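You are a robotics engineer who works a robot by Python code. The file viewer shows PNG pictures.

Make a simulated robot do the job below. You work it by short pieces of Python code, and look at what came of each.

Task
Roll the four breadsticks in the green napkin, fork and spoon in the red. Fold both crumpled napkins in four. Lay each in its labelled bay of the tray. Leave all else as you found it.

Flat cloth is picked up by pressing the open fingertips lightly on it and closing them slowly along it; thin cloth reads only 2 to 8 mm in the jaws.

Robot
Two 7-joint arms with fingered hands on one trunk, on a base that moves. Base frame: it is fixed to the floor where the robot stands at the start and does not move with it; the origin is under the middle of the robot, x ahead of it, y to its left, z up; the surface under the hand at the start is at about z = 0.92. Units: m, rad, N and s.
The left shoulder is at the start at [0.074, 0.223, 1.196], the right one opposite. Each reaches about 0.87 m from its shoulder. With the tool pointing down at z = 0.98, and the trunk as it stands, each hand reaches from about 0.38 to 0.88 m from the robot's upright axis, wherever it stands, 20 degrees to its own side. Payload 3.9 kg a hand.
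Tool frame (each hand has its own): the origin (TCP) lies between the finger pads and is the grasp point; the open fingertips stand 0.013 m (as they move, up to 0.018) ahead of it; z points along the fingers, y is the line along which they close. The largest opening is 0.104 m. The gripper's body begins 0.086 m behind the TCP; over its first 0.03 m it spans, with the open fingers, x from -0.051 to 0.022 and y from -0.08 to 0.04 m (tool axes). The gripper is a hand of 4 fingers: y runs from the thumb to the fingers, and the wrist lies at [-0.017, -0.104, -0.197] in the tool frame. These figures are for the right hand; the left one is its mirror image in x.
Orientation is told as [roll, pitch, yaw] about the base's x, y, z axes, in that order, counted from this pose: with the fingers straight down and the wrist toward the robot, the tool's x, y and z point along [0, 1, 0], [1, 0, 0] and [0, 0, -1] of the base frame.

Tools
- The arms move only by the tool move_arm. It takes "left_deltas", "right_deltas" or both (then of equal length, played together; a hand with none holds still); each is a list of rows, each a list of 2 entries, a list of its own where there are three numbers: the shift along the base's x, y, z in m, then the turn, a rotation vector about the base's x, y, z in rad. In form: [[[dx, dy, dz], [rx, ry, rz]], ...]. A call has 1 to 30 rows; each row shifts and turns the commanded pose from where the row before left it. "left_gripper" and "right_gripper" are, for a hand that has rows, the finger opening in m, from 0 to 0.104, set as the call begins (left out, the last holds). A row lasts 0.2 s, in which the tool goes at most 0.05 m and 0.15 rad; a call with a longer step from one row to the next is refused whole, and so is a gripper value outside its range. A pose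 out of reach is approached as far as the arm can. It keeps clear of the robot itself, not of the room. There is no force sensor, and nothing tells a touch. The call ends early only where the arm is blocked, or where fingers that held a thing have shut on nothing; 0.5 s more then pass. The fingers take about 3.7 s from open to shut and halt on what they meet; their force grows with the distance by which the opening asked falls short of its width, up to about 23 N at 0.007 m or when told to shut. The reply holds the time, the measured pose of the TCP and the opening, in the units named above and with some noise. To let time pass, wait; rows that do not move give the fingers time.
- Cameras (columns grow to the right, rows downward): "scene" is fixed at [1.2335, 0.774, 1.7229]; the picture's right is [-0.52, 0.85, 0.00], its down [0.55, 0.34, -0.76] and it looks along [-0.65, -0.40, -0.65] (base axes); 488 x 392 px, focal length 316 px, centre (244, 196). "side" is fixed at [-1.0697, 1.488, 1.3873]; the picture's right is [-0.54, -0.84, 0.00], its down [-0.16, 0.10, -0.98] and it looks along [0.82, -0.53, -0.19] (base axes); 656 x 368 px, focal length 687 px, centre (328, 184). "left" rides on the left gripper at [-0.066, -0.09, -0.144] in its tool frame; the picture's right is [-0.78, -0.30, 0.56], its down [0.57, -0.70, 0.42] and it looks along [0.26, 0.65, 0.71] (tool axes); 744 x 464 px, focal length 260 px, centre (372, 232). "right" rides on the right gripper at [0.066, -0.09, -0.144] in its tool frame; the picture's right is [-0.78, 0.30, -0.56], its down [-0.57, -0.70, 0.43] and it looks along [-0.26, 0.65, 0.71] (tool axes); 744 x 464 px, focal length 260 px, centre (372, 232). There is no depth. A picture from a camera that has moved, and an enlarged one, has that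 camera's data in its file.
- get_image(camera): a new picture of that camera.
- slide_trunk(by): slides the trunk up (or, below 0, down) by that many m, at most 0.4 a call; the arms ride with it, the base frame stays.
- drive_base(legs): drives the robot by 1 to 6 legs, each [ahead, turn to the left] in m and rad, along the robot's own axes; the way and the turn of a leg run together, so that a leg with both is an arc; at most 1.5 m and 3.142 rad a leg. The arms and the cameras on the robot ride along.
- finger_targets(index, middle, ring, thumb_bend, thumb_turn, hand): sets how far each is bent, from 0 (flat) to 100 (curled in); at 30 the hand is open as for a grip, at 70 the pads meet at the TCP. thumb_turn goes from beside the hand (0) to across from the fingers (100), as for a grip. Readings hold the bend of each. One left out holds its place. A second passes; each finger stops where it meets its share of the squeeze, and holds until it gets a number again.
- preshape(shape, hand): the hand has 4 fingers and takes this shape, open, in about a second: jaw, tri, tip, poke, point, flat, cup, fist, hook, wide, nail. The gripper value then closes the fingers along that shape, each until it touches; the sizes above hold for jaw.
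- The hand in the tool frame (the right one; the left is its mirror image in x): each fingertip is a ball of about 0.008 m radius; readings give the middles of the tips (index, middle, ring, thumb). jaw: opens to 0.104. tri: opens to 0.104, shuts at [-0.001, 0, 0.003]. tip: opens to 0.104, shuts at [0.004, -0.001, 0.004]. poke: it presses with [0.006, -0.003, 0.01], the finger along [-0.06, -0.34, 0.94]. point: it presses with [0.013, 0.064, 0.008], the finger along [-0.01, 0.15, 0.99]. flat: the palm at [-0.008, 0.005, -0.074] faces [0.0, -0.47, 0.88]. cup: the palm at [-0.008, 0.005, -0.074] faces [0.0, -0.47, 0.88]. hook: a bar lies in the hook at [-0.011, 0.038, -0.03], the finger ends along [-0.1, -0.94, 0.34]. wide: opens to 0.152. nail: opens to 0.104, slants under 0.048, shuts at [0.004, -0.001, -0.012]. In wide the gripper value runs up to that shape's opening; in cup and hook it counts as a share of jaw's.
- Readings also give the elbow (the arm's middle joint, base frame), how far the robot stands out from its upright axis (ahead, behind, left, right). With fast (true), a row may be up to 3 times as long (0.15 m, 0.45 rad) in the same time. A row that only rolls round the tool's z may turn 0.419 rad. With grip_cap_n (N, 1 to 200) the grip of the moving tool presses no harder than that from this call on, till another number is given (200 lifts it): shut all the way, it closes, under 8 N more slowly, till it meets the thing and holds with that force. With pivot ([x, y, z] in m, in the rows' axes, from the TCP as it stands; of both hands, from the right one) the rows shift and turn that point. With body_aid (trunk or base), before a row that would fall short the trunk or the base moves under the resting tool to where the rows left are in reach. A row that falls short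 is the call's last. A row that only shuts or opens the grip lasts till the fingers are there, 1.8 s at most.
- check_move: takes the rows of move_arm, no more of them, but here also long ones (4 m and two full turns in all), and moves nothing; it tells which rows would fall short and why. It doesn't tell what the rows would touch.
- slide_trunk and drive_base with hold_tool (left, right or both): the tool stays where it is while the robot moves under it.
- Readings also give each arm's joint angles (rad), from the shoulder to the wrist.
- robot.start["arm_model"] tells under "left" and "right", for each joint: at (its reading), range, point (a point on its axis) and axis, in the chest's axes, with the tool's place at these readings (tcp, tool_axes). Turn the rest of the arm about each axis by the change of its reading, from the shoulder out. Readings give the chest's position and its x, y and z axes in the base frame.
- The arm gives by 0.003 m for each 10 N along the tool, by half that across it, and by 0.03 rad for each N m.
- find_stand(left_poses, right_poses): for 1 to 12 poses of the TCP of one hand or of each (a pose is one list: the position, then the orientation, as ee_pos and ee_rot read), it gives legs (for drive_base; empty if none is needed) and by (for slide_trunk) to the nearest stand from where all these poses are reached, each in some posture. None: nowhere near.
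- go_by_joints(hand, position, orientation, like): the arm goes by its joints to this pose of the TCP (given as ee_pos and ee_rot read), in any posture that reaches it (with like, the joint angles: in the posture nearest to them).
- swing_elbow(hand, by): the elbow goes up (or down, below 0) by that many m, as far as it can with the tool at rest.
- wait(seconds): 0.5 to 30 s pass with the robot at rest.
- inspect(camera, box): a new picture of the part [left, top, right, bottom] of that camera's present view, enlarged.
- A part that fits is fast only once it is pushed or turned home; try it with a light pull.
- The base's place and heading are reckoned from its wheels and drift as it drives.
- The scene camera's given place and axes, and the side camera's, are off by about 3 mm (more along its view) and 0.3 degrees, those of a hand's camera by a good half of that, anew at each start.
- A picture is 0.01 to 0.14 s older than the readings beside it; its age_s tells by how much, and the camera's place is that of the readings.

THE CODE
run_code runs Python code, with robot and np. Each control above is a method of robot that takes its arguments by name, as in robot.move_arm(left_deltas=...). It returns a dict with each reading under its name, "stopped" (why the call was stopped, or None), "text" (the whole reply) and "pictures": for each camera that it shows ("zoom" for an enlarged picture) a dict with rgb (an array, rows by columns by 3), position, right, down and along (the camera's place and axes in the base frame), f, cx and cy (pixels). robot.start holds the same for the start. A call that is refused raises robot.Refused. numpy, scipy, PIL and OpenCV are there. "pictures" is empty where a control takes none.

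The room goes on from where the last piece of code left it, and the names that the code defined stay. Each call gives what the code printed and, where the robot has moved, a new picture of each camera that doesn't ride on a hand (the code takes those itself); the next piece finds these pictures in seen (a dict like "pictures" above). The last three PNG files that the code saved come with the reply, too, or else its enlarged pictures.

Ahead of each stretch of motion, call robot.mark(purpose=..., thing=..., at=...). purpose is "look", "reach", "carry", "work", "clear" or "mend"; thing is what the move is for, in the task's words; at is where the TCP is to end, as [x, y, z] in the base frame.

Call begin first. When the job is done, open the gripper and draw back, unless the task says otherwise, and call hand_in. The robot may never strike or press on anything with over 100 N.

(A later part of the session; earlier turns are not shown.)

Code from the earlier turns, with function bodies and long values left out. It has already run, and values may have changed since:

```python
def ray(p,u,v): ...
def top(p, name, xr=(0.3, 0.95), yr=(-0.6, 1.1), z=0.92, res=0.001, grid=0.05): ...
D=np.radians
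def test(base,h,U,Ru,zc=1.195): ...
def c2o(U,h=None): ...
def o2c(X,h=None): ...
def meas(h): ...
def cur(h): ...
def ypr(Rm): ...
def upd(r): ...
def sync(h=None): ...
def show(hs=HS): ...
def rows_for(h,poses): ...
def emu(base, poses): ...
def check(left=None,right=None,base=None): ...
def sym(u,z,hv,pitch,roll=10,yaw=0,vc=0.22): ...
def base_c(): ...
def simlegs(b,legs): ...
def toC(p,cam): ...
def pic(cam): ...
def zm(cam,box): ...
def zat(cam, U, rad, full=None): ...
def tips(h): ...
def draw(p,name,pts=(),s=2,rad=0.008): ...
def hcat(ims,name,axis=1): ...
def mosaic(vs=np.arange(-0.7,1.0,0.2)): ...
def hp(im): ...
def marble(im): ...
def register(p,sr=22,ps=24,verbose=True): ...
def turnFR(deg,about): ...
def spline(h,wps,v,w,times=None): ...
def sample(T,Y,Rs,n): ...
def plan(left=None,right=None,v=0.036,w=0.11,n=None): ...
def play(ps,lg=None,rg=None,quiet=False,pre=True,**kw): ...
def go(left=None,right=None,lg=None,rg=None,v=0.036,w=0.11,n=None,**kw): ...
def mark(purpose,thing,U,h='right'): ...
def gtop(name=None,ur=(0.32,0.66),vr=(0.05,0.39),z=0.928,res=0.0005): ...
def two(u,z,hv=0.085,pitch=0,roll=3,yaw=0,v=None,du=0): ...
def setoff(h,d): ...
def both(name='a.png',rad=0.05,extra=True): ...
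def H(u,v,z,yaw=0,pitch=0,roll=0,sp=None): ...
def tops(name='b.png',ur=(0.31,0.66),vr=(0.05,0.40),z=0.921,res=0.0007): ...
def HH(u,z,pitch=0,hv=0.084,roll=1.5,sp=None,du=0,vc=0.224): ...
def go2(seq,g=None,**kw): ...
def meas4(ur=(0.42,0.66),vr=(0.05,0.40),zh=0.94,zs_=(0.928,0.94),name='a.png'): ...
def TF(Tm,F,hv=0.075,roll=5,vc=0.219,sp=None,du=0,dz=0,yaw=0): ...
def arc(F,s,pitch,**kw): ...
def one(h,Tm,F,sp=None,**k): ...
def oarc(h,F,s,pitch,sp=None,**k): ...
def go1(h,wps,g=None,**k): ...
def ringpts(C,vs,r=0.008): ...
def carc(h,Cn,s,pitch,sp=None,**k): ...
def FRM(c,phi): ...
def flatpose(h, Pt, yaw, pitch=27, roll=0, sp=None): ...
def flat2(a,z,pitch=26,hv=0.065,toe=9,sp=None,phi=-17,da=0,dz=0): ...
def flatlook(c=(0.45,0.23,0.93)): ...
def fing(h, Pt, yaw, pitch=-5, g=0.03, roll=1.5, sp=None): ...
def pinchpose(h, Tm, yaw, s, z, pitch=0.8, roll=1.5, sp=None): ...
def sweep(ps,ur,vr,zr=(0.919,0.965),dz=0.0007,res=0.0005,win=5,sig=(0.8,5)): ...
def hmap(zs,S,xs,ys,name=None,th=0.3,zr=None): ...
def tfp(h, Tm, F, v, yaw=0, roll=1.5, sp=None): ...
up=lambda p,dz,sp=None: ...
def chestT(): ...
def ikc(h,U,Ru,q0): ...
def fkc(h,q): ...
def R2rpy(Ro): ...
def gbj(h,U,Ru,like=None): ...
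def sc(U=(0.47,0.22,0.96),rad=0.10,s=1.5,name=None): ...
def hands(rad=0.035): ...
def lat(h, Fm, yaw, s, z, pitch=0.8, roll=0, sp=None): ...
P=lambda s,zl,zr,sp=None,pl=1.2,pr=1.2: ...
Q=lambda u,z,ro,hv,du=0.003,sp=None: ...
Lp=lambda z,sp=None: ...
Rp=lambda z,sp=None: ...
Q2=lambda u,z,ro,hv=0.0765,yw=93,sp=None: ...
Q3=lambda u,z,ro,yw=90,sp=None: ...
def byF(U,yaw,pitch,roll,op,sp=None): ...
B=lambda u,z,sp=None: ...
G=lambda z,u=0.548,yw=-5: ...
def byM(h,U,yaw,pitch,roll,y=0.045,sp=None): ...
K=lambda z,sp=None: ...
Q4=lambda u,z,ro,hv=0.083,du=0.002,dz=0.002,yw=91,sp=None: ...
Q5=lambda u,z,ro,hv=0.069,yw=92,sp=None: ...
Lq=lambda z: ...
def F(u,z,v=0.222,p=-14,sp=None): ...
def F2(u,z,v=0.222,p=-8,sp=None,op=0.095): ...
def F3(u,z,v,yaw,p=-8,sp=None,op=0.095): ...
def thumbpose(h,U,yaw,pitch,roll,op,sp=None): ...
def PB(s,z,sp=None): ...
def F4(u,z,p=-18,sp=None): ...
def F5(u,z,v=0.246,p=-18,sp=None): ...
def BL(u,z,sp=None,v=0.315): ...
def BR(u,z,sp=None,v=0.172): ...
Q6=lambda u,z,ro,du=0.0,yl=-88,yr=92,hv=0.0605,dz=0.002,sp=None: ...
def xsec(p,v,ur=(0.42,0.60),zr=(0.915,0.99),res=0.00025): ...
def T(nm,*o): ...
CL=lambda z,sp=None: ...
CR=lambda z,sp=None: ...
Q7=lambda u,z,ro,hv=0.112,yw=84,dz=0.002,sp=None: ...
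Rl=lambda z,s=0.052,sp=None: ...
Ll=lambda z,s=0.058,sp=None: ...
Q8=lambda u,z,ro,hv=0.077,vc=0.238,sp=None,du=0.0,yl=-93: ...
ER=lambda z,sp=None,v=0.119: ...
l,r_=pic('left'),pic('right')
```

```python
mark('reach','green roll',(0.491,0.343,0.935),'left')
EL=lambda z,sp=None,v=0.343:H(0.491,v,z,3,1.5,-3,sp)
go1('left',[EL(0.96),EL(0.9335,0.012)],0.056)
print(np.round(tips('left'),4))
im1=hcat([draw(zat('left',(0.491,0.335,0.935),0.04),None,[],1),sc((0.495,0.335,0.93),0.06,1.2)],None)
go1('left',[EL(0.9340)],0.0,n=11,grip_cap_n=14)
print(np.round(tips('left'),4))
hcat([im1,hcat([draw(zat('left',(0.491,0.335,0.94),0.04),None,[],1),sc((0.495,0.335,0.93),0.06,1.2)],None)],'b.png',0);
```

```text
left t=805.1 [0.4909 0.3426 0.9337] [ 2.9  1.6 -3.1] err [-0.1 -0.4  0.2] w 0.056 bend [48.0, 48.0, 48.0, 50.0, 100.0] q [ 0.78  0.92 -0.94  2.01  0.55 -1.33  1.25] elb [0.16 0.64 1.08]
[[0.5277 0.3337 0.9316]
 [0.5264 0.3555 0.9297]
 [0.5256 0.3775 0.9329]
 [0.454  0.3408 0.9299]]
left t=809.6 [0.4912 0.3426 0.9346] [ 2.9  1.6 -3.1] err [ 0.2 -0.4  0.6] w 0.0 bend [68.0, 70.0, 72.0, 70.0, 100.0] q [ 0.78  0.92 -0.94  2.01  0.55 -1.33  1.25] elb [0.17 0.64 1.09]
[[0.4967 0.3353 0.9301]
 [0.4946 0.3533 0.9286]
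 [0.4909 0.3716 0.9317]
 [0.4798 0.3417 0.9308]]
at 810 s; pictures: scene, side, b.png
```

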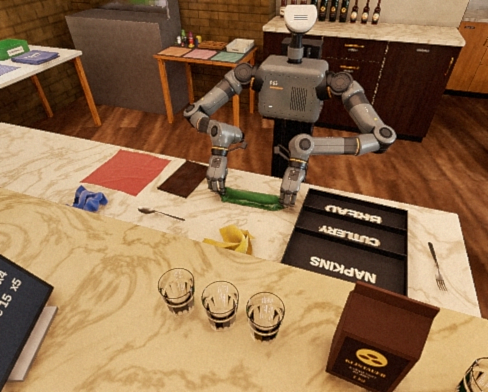

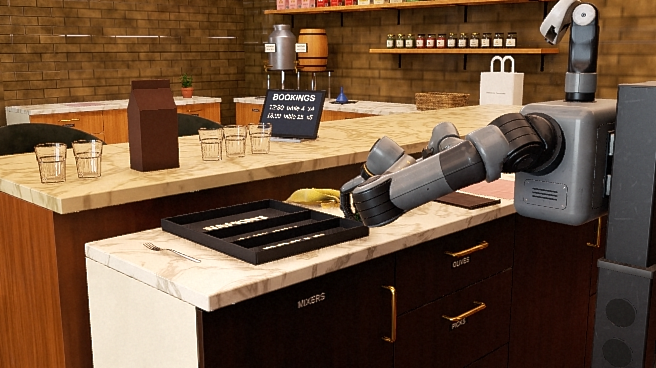

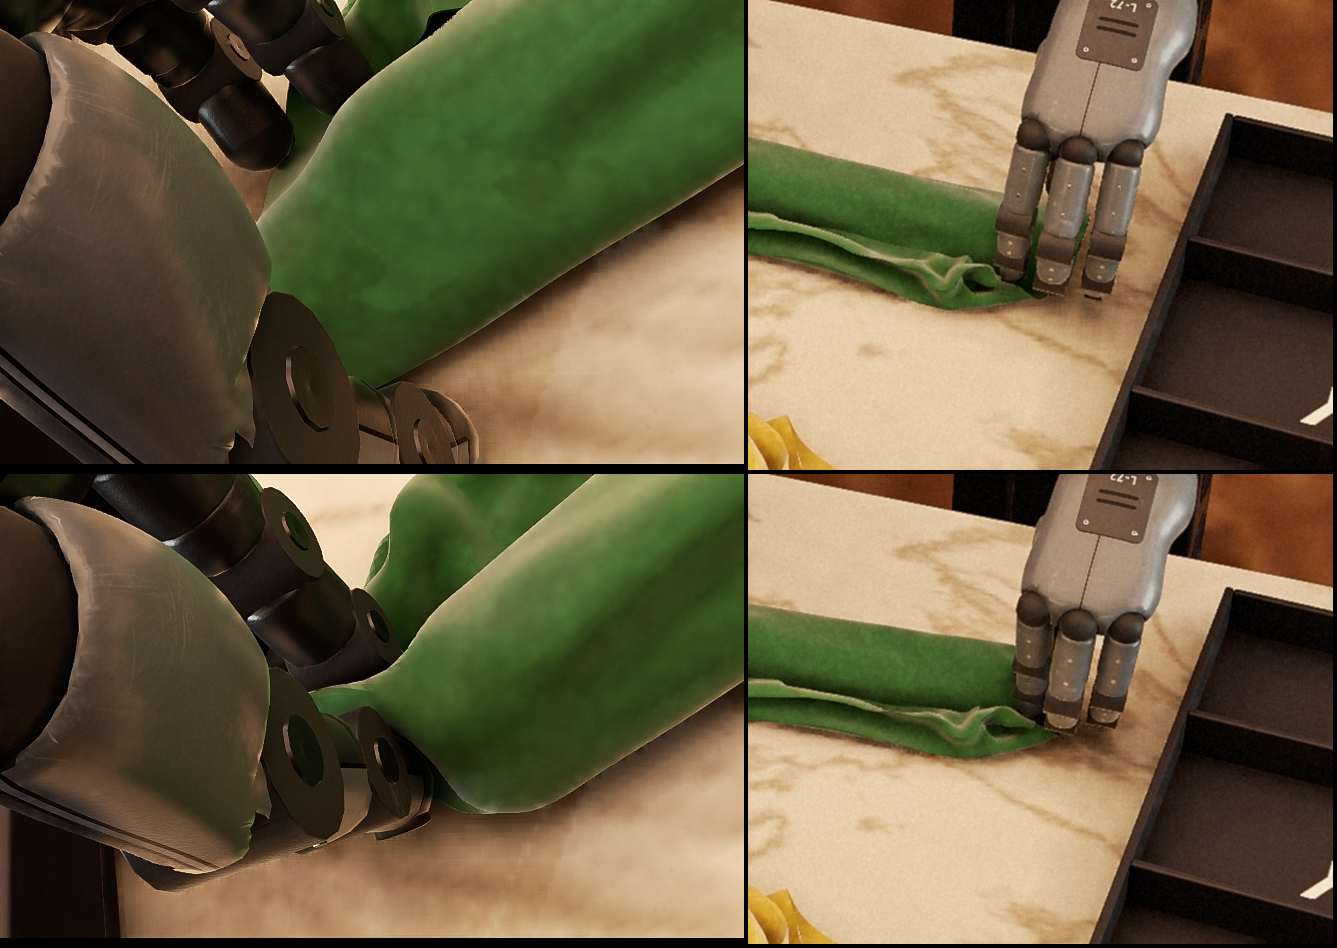

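```python
mark('carry','green roll',(0.458,0.70,0.95),'left')
def CK(u,v,z,yaw=0.0,hv=0.124,sp=None,p=1.0,yl=0,yr=0):
    d=np.array([-np.sin(D(yaw)),np.cos(D(yaw))])*hv
    return (H(u+d[0],v+d[1],z,yaw+yl,p,-3,sp),H(u-d[0],v-d[1],z+0.001,yaw+yr,p,3,sp))
go2([CK(0.5005,0.217,0.950,4,0.1245,0.007),CK(0.499,0.217,0.968,3.5,0.124,0.008)],grip_cap_n=20)
l,r_=pic('left'),pic('right')
hcat([hcat([draw(l,None,[],1),draw(r_,None,[],1)],None),hcat([sc((0.51,0.22,0.95),0.12,1.5),draw(zat('side',(0.50,0.25,0.95),0.06),None,[],1.1)],None)],'b.png',0);
```

```text
left t=811.4 [0.4915 0.3409 0.9681] [ 3.4  1.1 -3. ] err [0.1 0.1 0.1] w 0.0 bend [68.0, 71.0, 72.0, 70.0, 100.0] q [ 0.84  0.93 -0.91  2.04  0.63 -1.4   1.25] elb [0.17 0.64 1.1 ]
right t=811.4 [0.5064 0.0932 0.9686] [3.3 0.8 2.8] err [-0.2 -0.1 -0.4] w 0.0 bend [70.0, 71.0, 72.0, 70.0, 100.0] q [ 0.71  0.84 -0.71  1.98  0.63 -1.4   0.97] elb [ 0.16 -0.17  1.07]
at 812 s; pictures: scene, side, b.png
```

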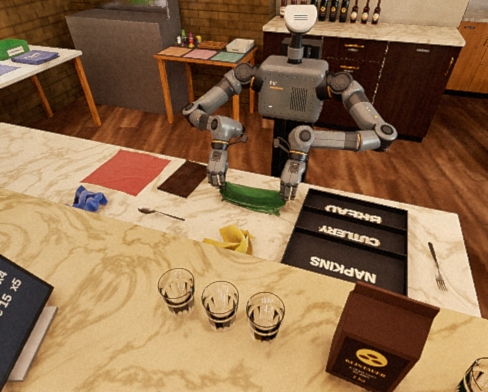

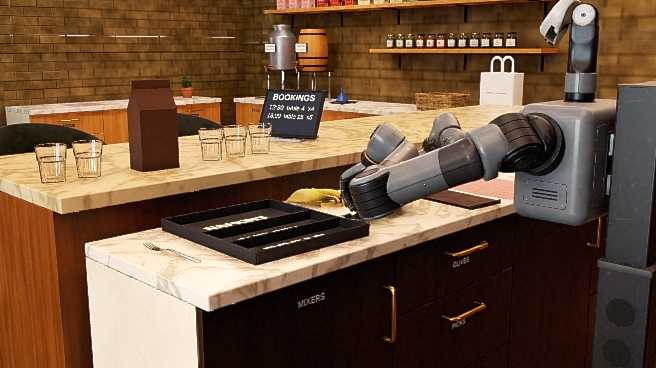

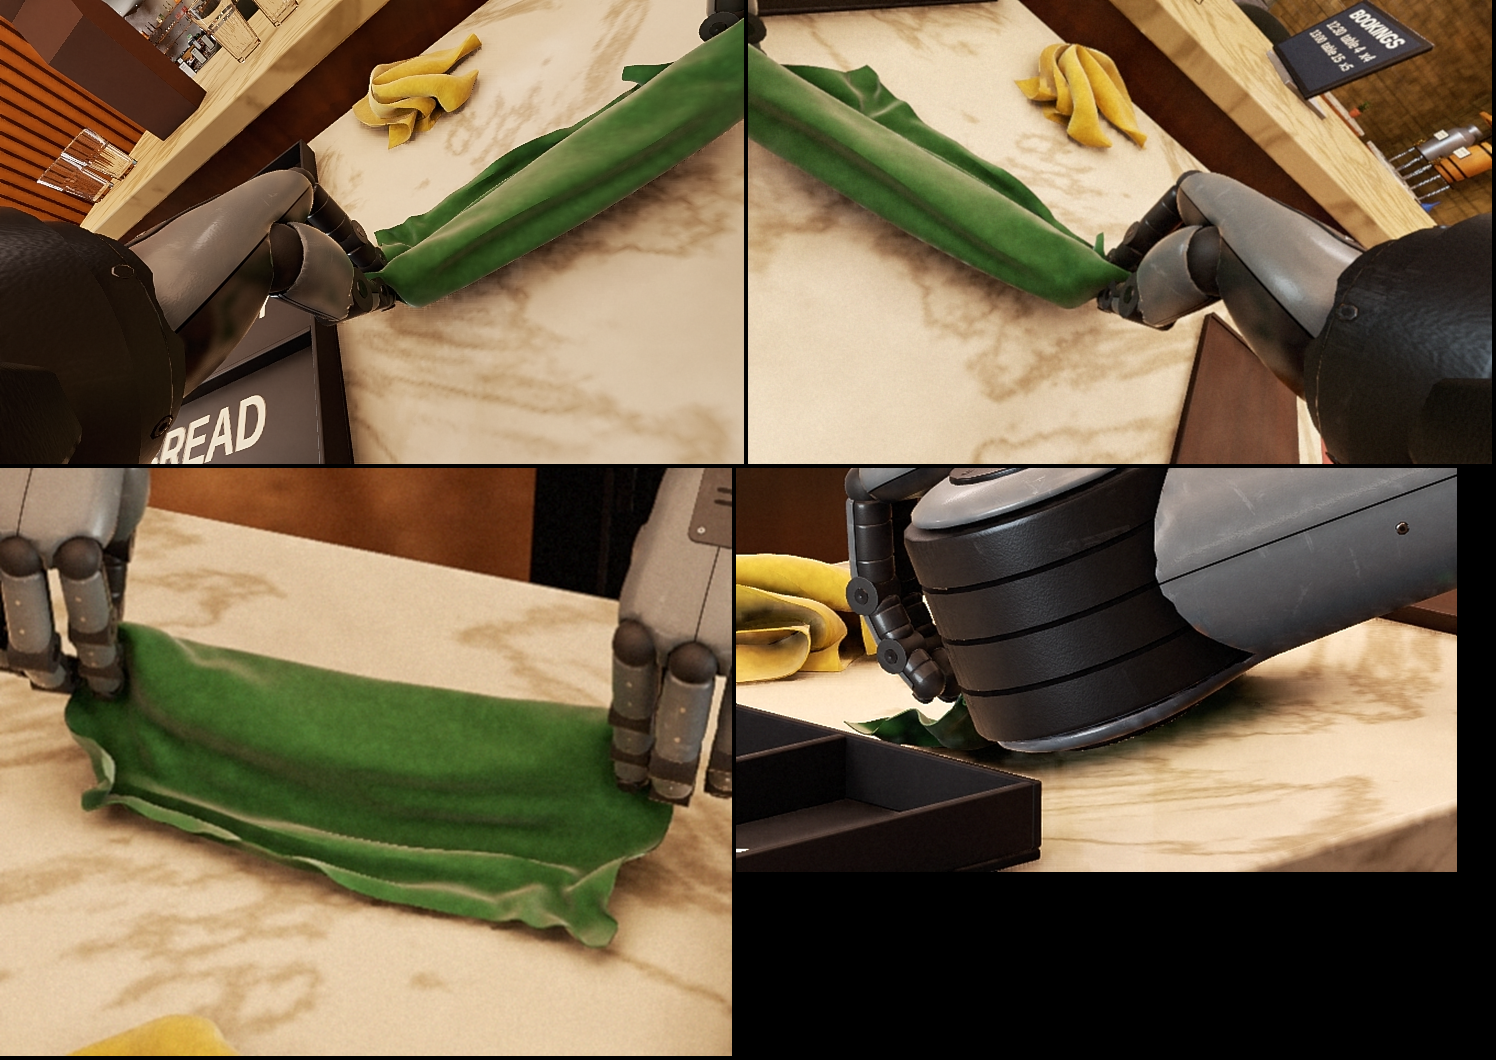

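```python
seq=[CK(0.495,0.225,1.02,3),CK(0.47,0.33,1.045,1),CK(0.42,0.50,1.045,-1),CK(0.395,0.565,1.035,-2),CK(0.40,0.565,1.0,-2),CK(0.44,0.565,0.965,-2),CK(0.46,0.565,0.945,-2)]
print(check([s[0] for s in seq],[s[1] for s in seq]))
```

```text
every row is in reach
left fingertips at the last pose, as now bent (base frame): [[0.31, 0.773, 0.943], [0.306, 0.79, 0.941], [0.3, 0.808, 0.944], [0.294, 0.778, 0.942]]
right fingertips at the last pose, as now bent (base frame): [[0.351, 0.544, 0.946], [0.352, 0.526, 0.945], [0.355, 0.508, 0.948], [0.34, 0.533, 0.946]]
{'stopped': None, 'text': 'every row is in reach\nleft fingertips at the last pose, as now bent (base frame): [[0.31, 0.773, 0.943], [0.306, 0.79, 0.941], [0.3, 0.808, 0.944], [0.294, 0.778, 0.942]]\nright fingertips at the last pose, as now bent (base frame): [[0.351, 0.544, 0.946], [0.352, 0.526, 0.945], [0.355, 0.508, 0.948], [0.34, 0.533, 0.946]]', 'every row is in reach': '', 'left fingertips at the last pose, as now bent (base frame)': [[0.31, 0.773, 0.943], [0.306, 0.79, 0.941], [0.3, 0.808, 0.944], [0.294, 0.778, 0.942]], 'right fingertips at the last pose, as now bent (base frame)': [[0.351, 0.544, 0.946], [0.352, 0.526, 0.945], [0.355, 0.508, 0.948], [0.34, 0.533, 0.946]], 'pictures': {}}
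at 812 s; pictures: scene, side
```

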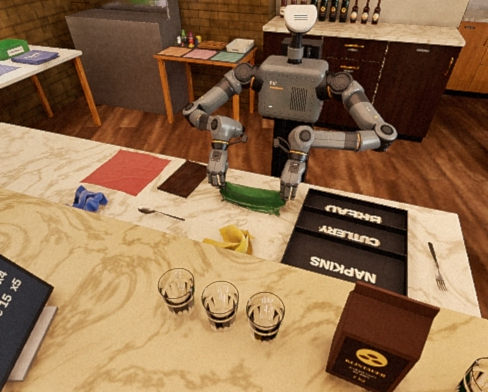

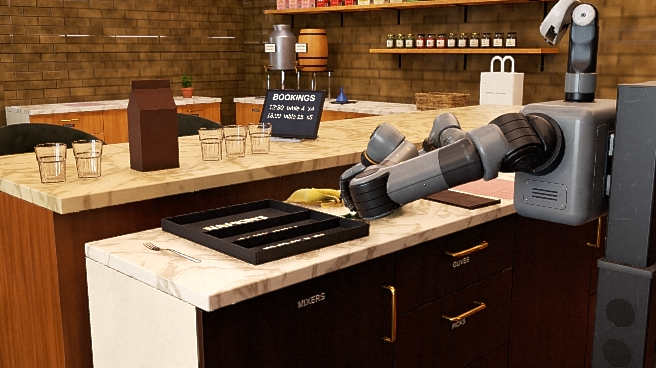

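```python
go2([CK(0.495,0.222,1.005,3,sp=0.015),CK(0.48,0.25,1.04,2,sp=0.018)])
l,r_=pic('left'),pic('right')
hcat([hcat([draw(l,None,[],1),draw(r_,None,[],1)],None),hcat([sc((0.49,0.25,1.0),0.12,1.5),draw(zat('side',(0.48,0.28,0.99),0.08),None,[],1.1)],None)],'b.png',0);
```

```text
left t=813.7 [0.4757 0.3733 1.0397] [ 2.1  1.1 -2.9] err [-0.  -0.6 -0.3] w 0.0 bend [68.0, 71.0, 72.0, 70.0, 100.0] q [ 0.87  1.07 -0.75  2.15  0.83 -1.47  1.17] elb [0.16 0.67 1.13]
right t=813.7 [0.4843 0.1264 1.0407] [2.  0.9 2.9] err [-0.   0.3 -0.3] w 0.0 bend [70.0, 71.0, 72.0, 70.0, 100.0] q [ 0.85  0.81 -0.68  2.07  0.7  -1.6   1.06] elb [ 0.19 -0.15  1.09]
at 814 s; pictures: scene, side, b.png
```

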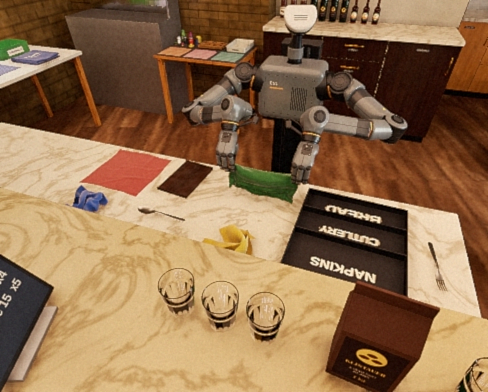

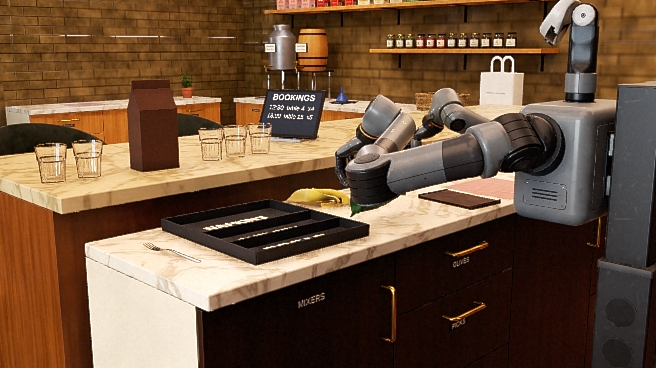

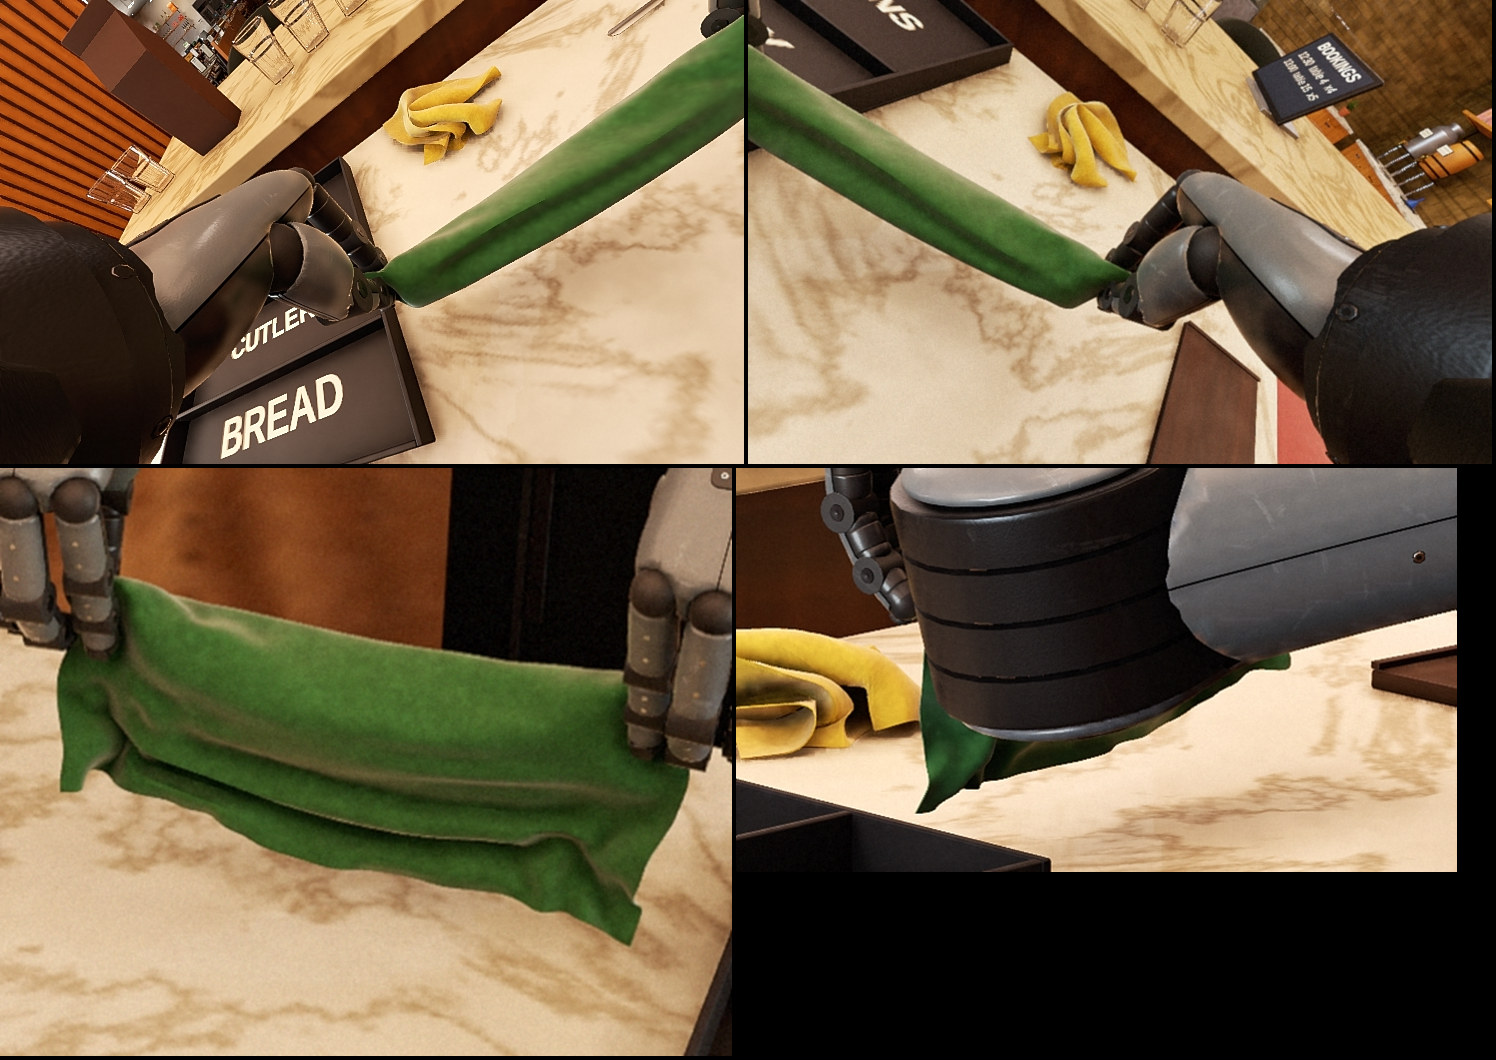

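```python
S1=zat('scene',(0.49,0.25,1.0),0.12); S3=zat('side',(0.48,0.28,0.99),0.08)
T('L corner',(S1,632/1.5,(944-468)/1.5),(S3,(917-736)/1.1,(812-468)/1.1))
T('L pt',(S1,545/1.5,(911-468)/1.5),(S3,(975-736)/1.1,(789-468)/1.1))
for nm,a in (('Rc',(62,790)),('mid',(370,872)),('pleat',(370,828)),('top',(370,632)),('line',(370,775))):
    p=np.array(S1['position']); d=ray(S1,a[0]/1.5,(a[1]-468)/1.5)
    print(nm,[np.round(p+d*(u-p[0])/d[0],3) for u in (0.48,0.495)])
hcat([top(l,None,(0.36,0.56),(0.30,0.62),0.9495,0.0005,0.02),top(zat('scene',(0.45,0.58,0.93),0.17),None,(0.36,0.56),(0.38,0.80),0.9495,0.0005,0.02)],'a.png');
```

```text
L corner [0.4987 0.369  0.9423] [0. 0.]
L pt [0.498  0.3329 0.9471] [2. 2.]
Rc [array([0.48 , 0.112, 0.942]), array([0.495, 0.118, 0.956])]
mid [array([0.48 , 0.252, 0.934]), array([0.495, 0.256, 0.947])]
pleat [array([0.48 , 0.251, 0.958]), array([0.495, 0.255, 0.971])]
top [array([0.48 , 0.248, 1.058]), array([0.495, 0.252, 1.07 ])]
line [array([0.48 , 0.25 , 0.986]), array([0.495, 0.254, 0.999])]
at 815 s; pictures: a.png
```

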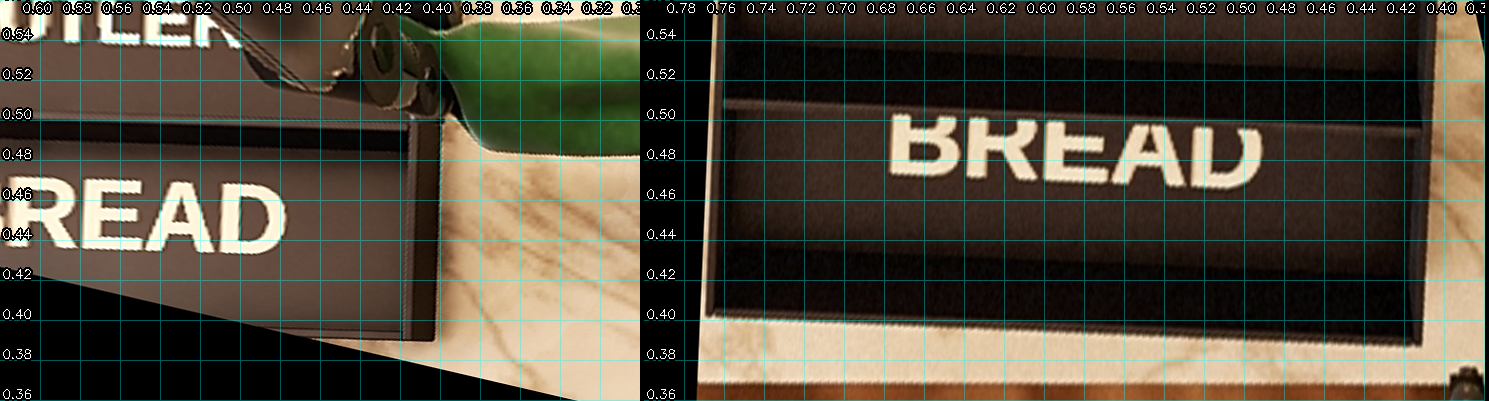

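```python
mark('carry','green roll',(0.45,0.70,0.95),'left')
seq=[CK(0.465,0.31,1.062,1,sp=0.03),CK(0.41,0.47,1.066,-1,sp=0.032),CK(0.368,0.57,1.058,-2,sp=0.028),CK(0.366,0.575,1.03,-2,sp=0.015),CK(0.40,0.575,1.002,-2,sp=0.014)]
go2(seq)
l,r_=pic('left'),pic('right')
hcat([hcat([draw(l,None,[],1),draw(r_,None,[],1)],None),hcat([sc((0.42,0.575,0.97),0.13,1.5),draw(zat('side',(0.41,0.58,0.97),0.08),None,[],1.1)],None)],'b.png',0);
```

```text
left t=818.7 [0.4042 0.6994 1.0015] [-2.1  0.9 -2.9] err [-0.2  0.5 -0.5] w 0.0 bend [68.0, 71.0, 72.0, 70.0, 100.0] q [-0.26  1.37  0.33  1.99  1.31 -1.07  0.28] elb [-0.05  0.74  1.14]
right t=818.7 [0.3952 0.4512 1.0032] [-1.9  1.2  3. ] err [-0.5  0.1  0.2] w 0.0 bend [70.0, 71.0, 72.0, 70.0, 100.0] q [ 1.55  0.15 -1.36  1.59  0.85 -1.58  1.81] elb [0.27 0.08 1.19]
at 819 s; pictures: scene, side, b.png
```

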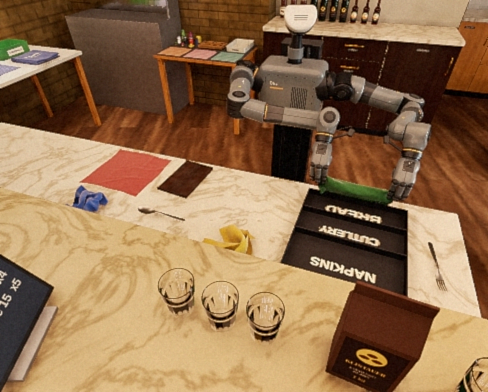

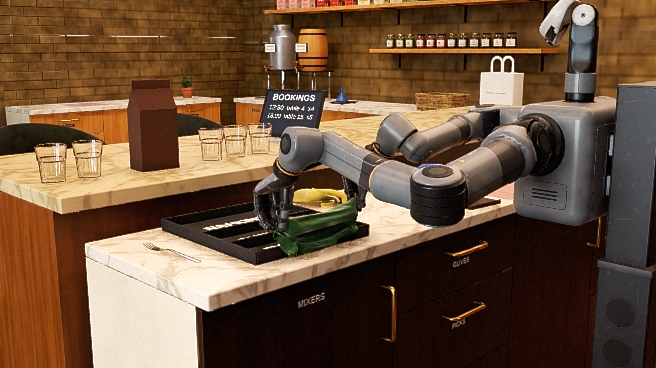

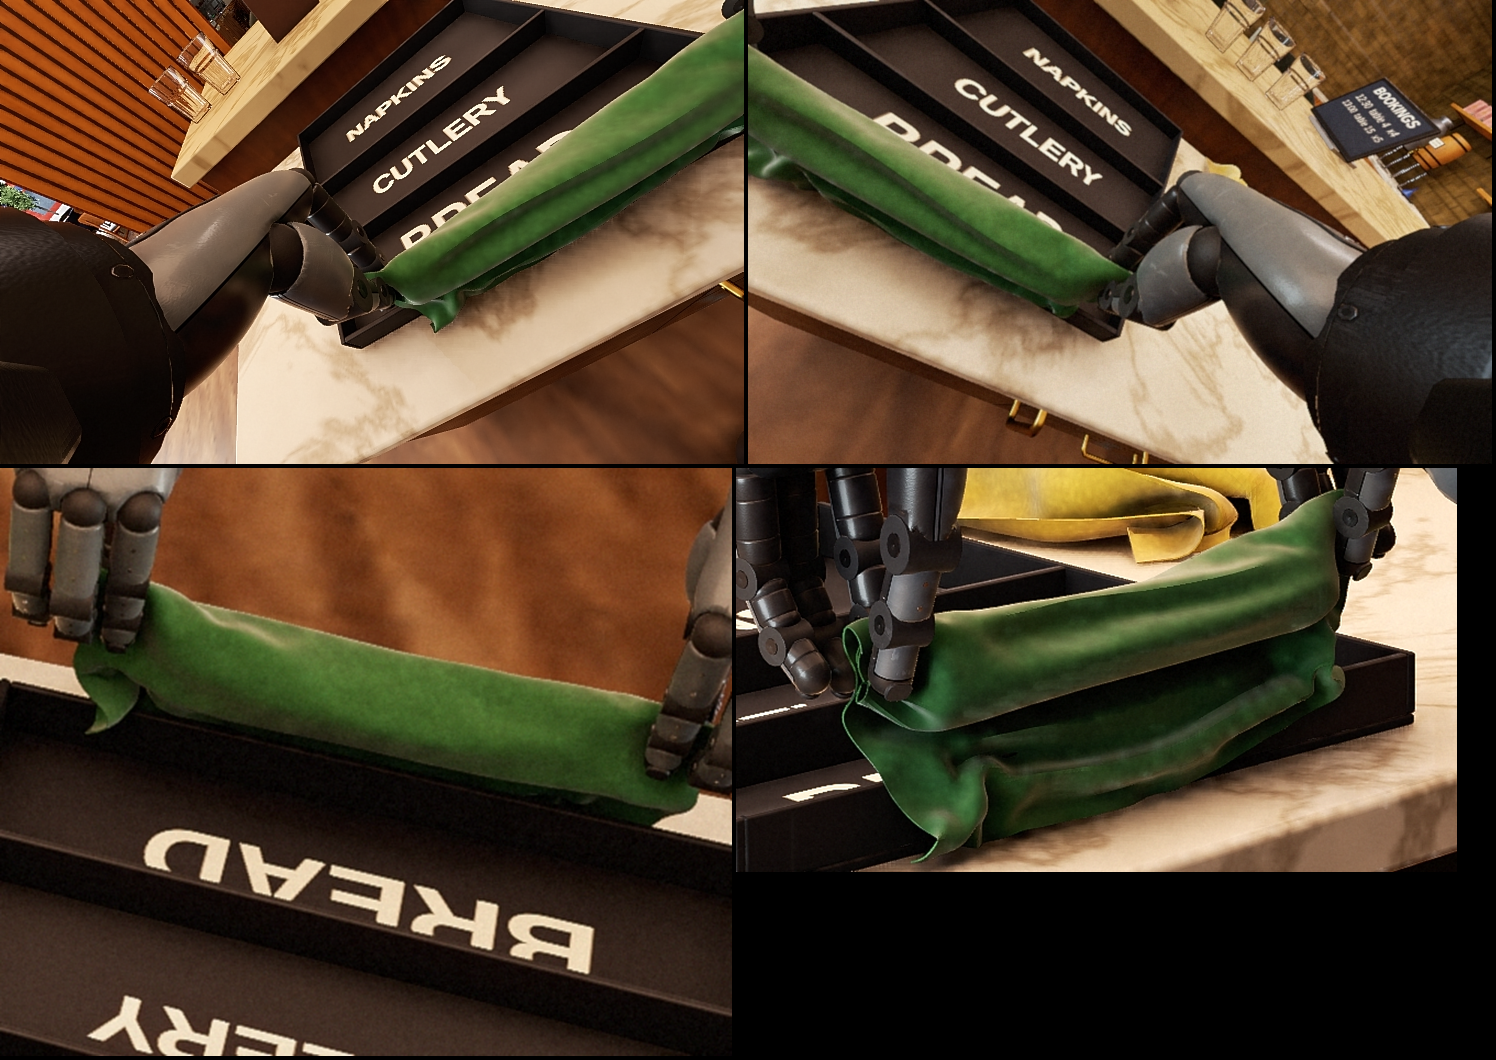

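```python
go2([CK(0.432,0.575,0.986,-2,sp=0.012),CK(0.455,0.575,0.966,-2,sp=0.01)])
l,r_=pic('left'),pic('right')
hcat([hcat([draw(l,None,[],1),draw(r_,None,[],1)],None),hcat([sc((0.44,0.575,0.95),0.13,1.5),draw(zat('side',(0.43,0.58,0.96),0.08),None,[],1.1)],None)],'b.png',0);
```

```text
left t=823.5 [0.4594 0.6988 0.9654] [-1.8  1.  -2.7] err [ 0.  -0.1 -0.6] w 0.0 bend [68.0, 71.0, 72.0, 70.0, 100.0] q [ 0.07  1.38 -0.05  1.82  1.25 -0.98  0.29] elb [0.   0.74 1.14]
right t=823.5 [0.4506 0.4515 0.9672] [-1.9  1.2  3. ] err [-0.1  0.4  0.2] w 0.0 bend [70.0, 71.0, 72.0, 70.0, 100.0] q [ 1.52  0.1  -1.41  1.38  0.81 -1.43  1.71] elb [0.26 0.09 1.18]
at 824 s; pictures: scene, side, b.png
```

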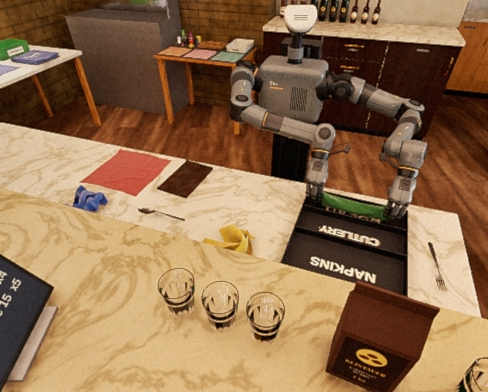

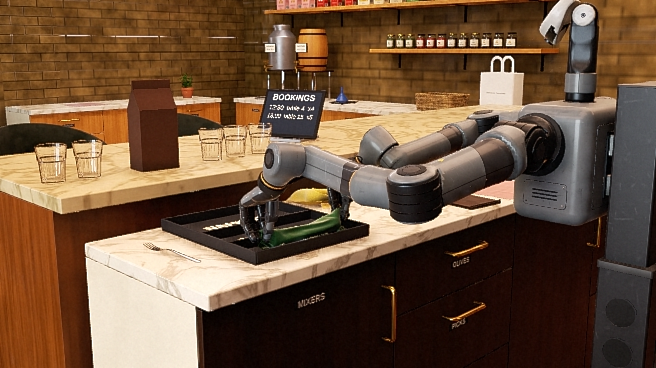

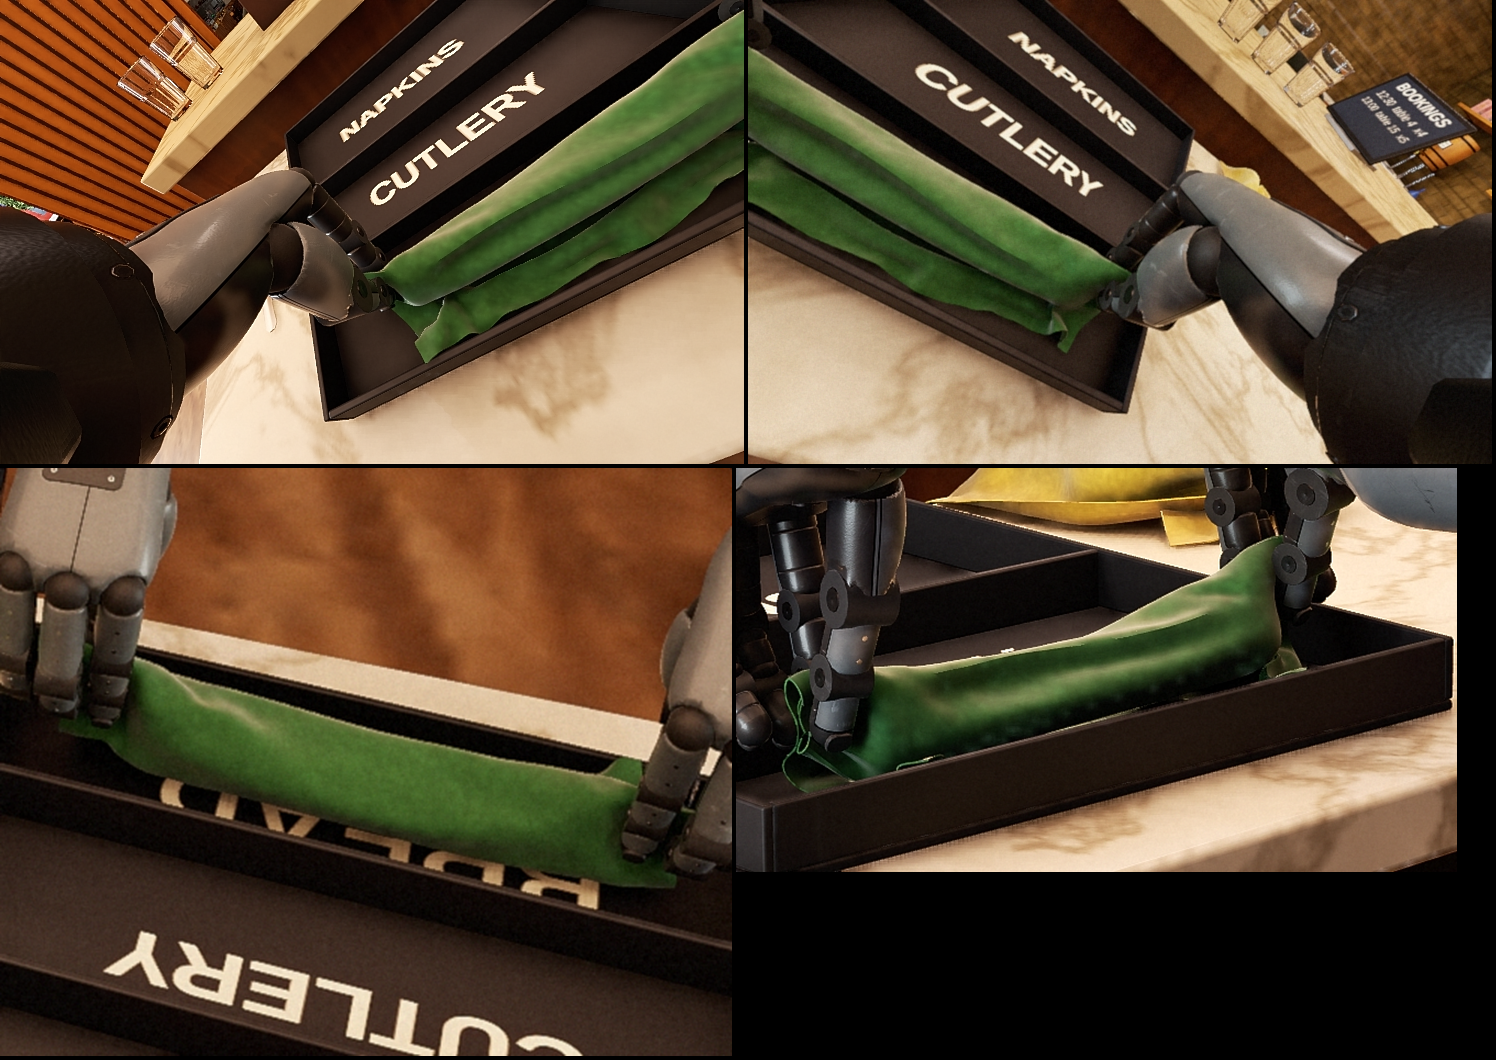

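```python
go2([CK(0.460,0.575,0.948,-2,sp=0.006)])
l,r_=pic('left'),pic('right')
hcat([hcat([top(l,None,(0.38,0.53),(0.42,0.76),0.93,0.0005,0.02),top(r_,None,(0.38,0.53),(0.42,0.76),0.93,0.0005,0.02)],None),hcat([draw(l,None,[],1),draw(r_,None,[],1)],None),hcat([sc((0.45,0.575,0.94),0.13,1.5),draw(zat('side',(0.45,0.58,0.95),0.08),None,[],1.1)],None)],'b.png',0);
```

```text
left t=827.3 [0.4645 0.6991 0.9478] [-1.8  1.  -2.7] err [ 0.1  0.2 -0.2] w 0.0 bend [68.0, 71.0, 72.0, 70.0, 100.0] q [ 0.09  1.34 -0.1   1.79  1.22 -0.96  0.28] elb [0.01 0.73 1.13]
right t=827.3 [0.4559 0.4512 0.9491] [-1.9  1.1  3. ] err [0.2 0.1 0.1] w 0.0 bend [70.0, 71.0, 72.0, 70.0, 100.0] q [ 1.51  0.09 -1.45  1.34  0.81 -1.39  1.72] elb [0.26 0.1  1.17]
at 828 s; pictures: scene, side, b.png
```

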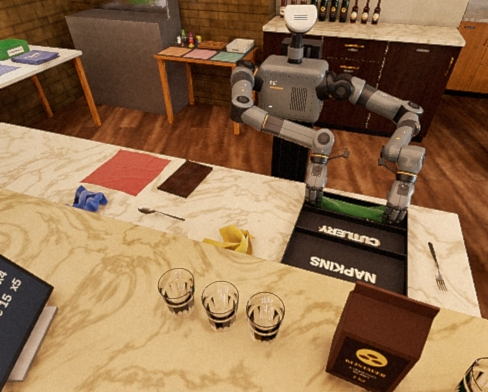

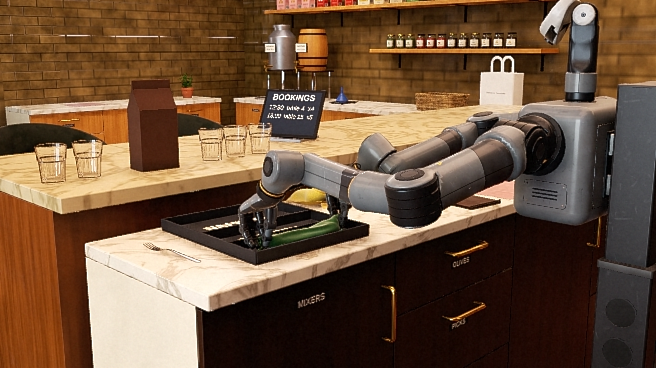

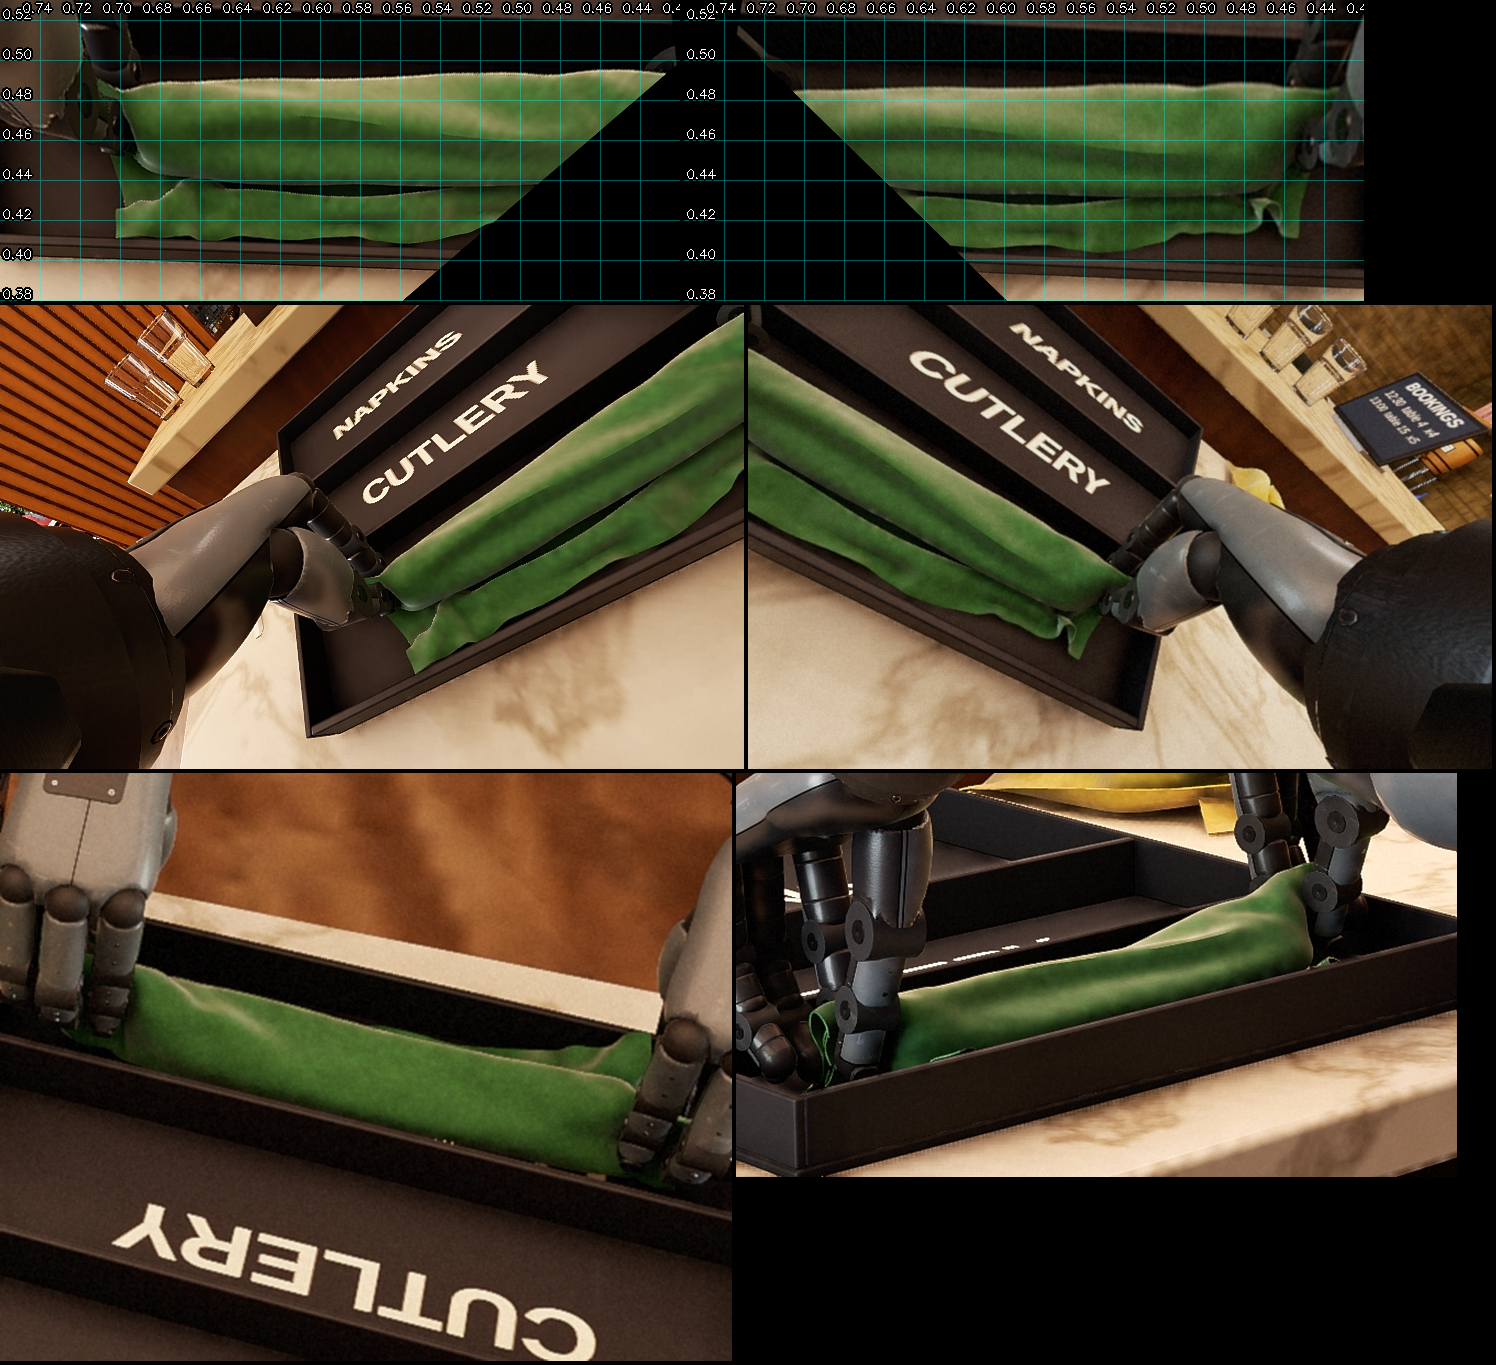

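```python
go2([CK(0.451,0.575,0.9455,-2,sp=0.006,p=14)],n=4)
mark('clear','green roll',(0.45,0.72,1.02),'left')
go2([CK(0.451,0.575,0.9455,-2,p=14)],0.024,n=5)
go2([CK(0.450,0.575,0.962,-2,hv=0.130,sp=0.01,p=12),CK(0.445,0.575,1.02,-2,hv=0.14,sp=0.025,p=6)])
l,r_=pic('left'),pic('right')
hcat([hcat([top(l,None,(0.38,0.53),(0.42,0.76),0.93,0.0005,0.02),top(r_,None,(0.38,0.53),(0.42,0.76),0.93,0.0005,0.02)],None),hcat([draw(l,None,[],1),draw(r_,None,[],1)],None),hcat([sc((0.45,0.575,0.94),0.13,1.5),draw(zat('side',(0.45,0.58,0.95),0.08),None,[],1.1)],None)],'b.png',0);
```

```text
left t=829.2 [0.4554 0.6992 0.9458] [-1.9 14.2 -3.1] err [0.  0.3 0.3] w 0.0 bend [68.0, 71.0, 72.0, 70.0, 100.0] q [-0.19  1.26  0.09  1.91  1.07 -0.7   0.3 ] elb [-0.04  0.73  1.11]
right t=829.2 [0.4471 0.4507 0.9466] [-1.9 13.9  3.1] err [ 0.5 -0.4  0.1] w 0.0 bend [70.0, 71.0, 72.0, 70.0, 100.0] q [ 1.5   0.1  -1.56  1.45  0.57 -1.44  1.9 ] elb [0.26 0.09 1.17]
left t=831.0 [0.4556 0.6992 0.9455] [-1.9 14.1 -3.1] err [ 0.3  0.3 -0. ] w 0.0247 bend [61.0, 61.0, 61.0, 60.0, 100.0] q [-0.19  1.26  0.09  1.91  1.08 -0.7   0.3 ] elb [-0.04  0.73  1.11]
right t=831.0 [0.4472 0.451  0.9464] [-1.9 13.8  3.1] err [ 0.5 -0.1 -0.1] w 0.0255 bend [60.0, 61.0, 61.0, 60.0, 100.0] q [ 1.5   0.1  -1.56  1.45  0.58 -1.44  1.9 ] elb [0.26 0.09 1.17]
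left t=832.6 [0.4493 0.7147 1.0198] [-1.9  6.  -3.1] err [-0.6 -0.2 -0.2] w 0.0247 bend [61.0, 61.0, 61.0, 60.0, 100.0] q [-0.09  1.44  0.18  1.86  1.35 -0.95  0.25] elb [-0.02  0.74  1.16]
right t=832.6 [0.4405 0.4347 1.0215] [-1.9  6.   2.9] err [ 0.4 -0.4  0.5] w 0.0255 bend [60.0, 61.0, 61.0, 60.0, 100.0] q [ 1.56  0.2  -1.37  1.55  0.78 -1.54  1.75] elb [0.27 0.07 1.2 ]
at 833 s; pictures: scene, side, b.png
```

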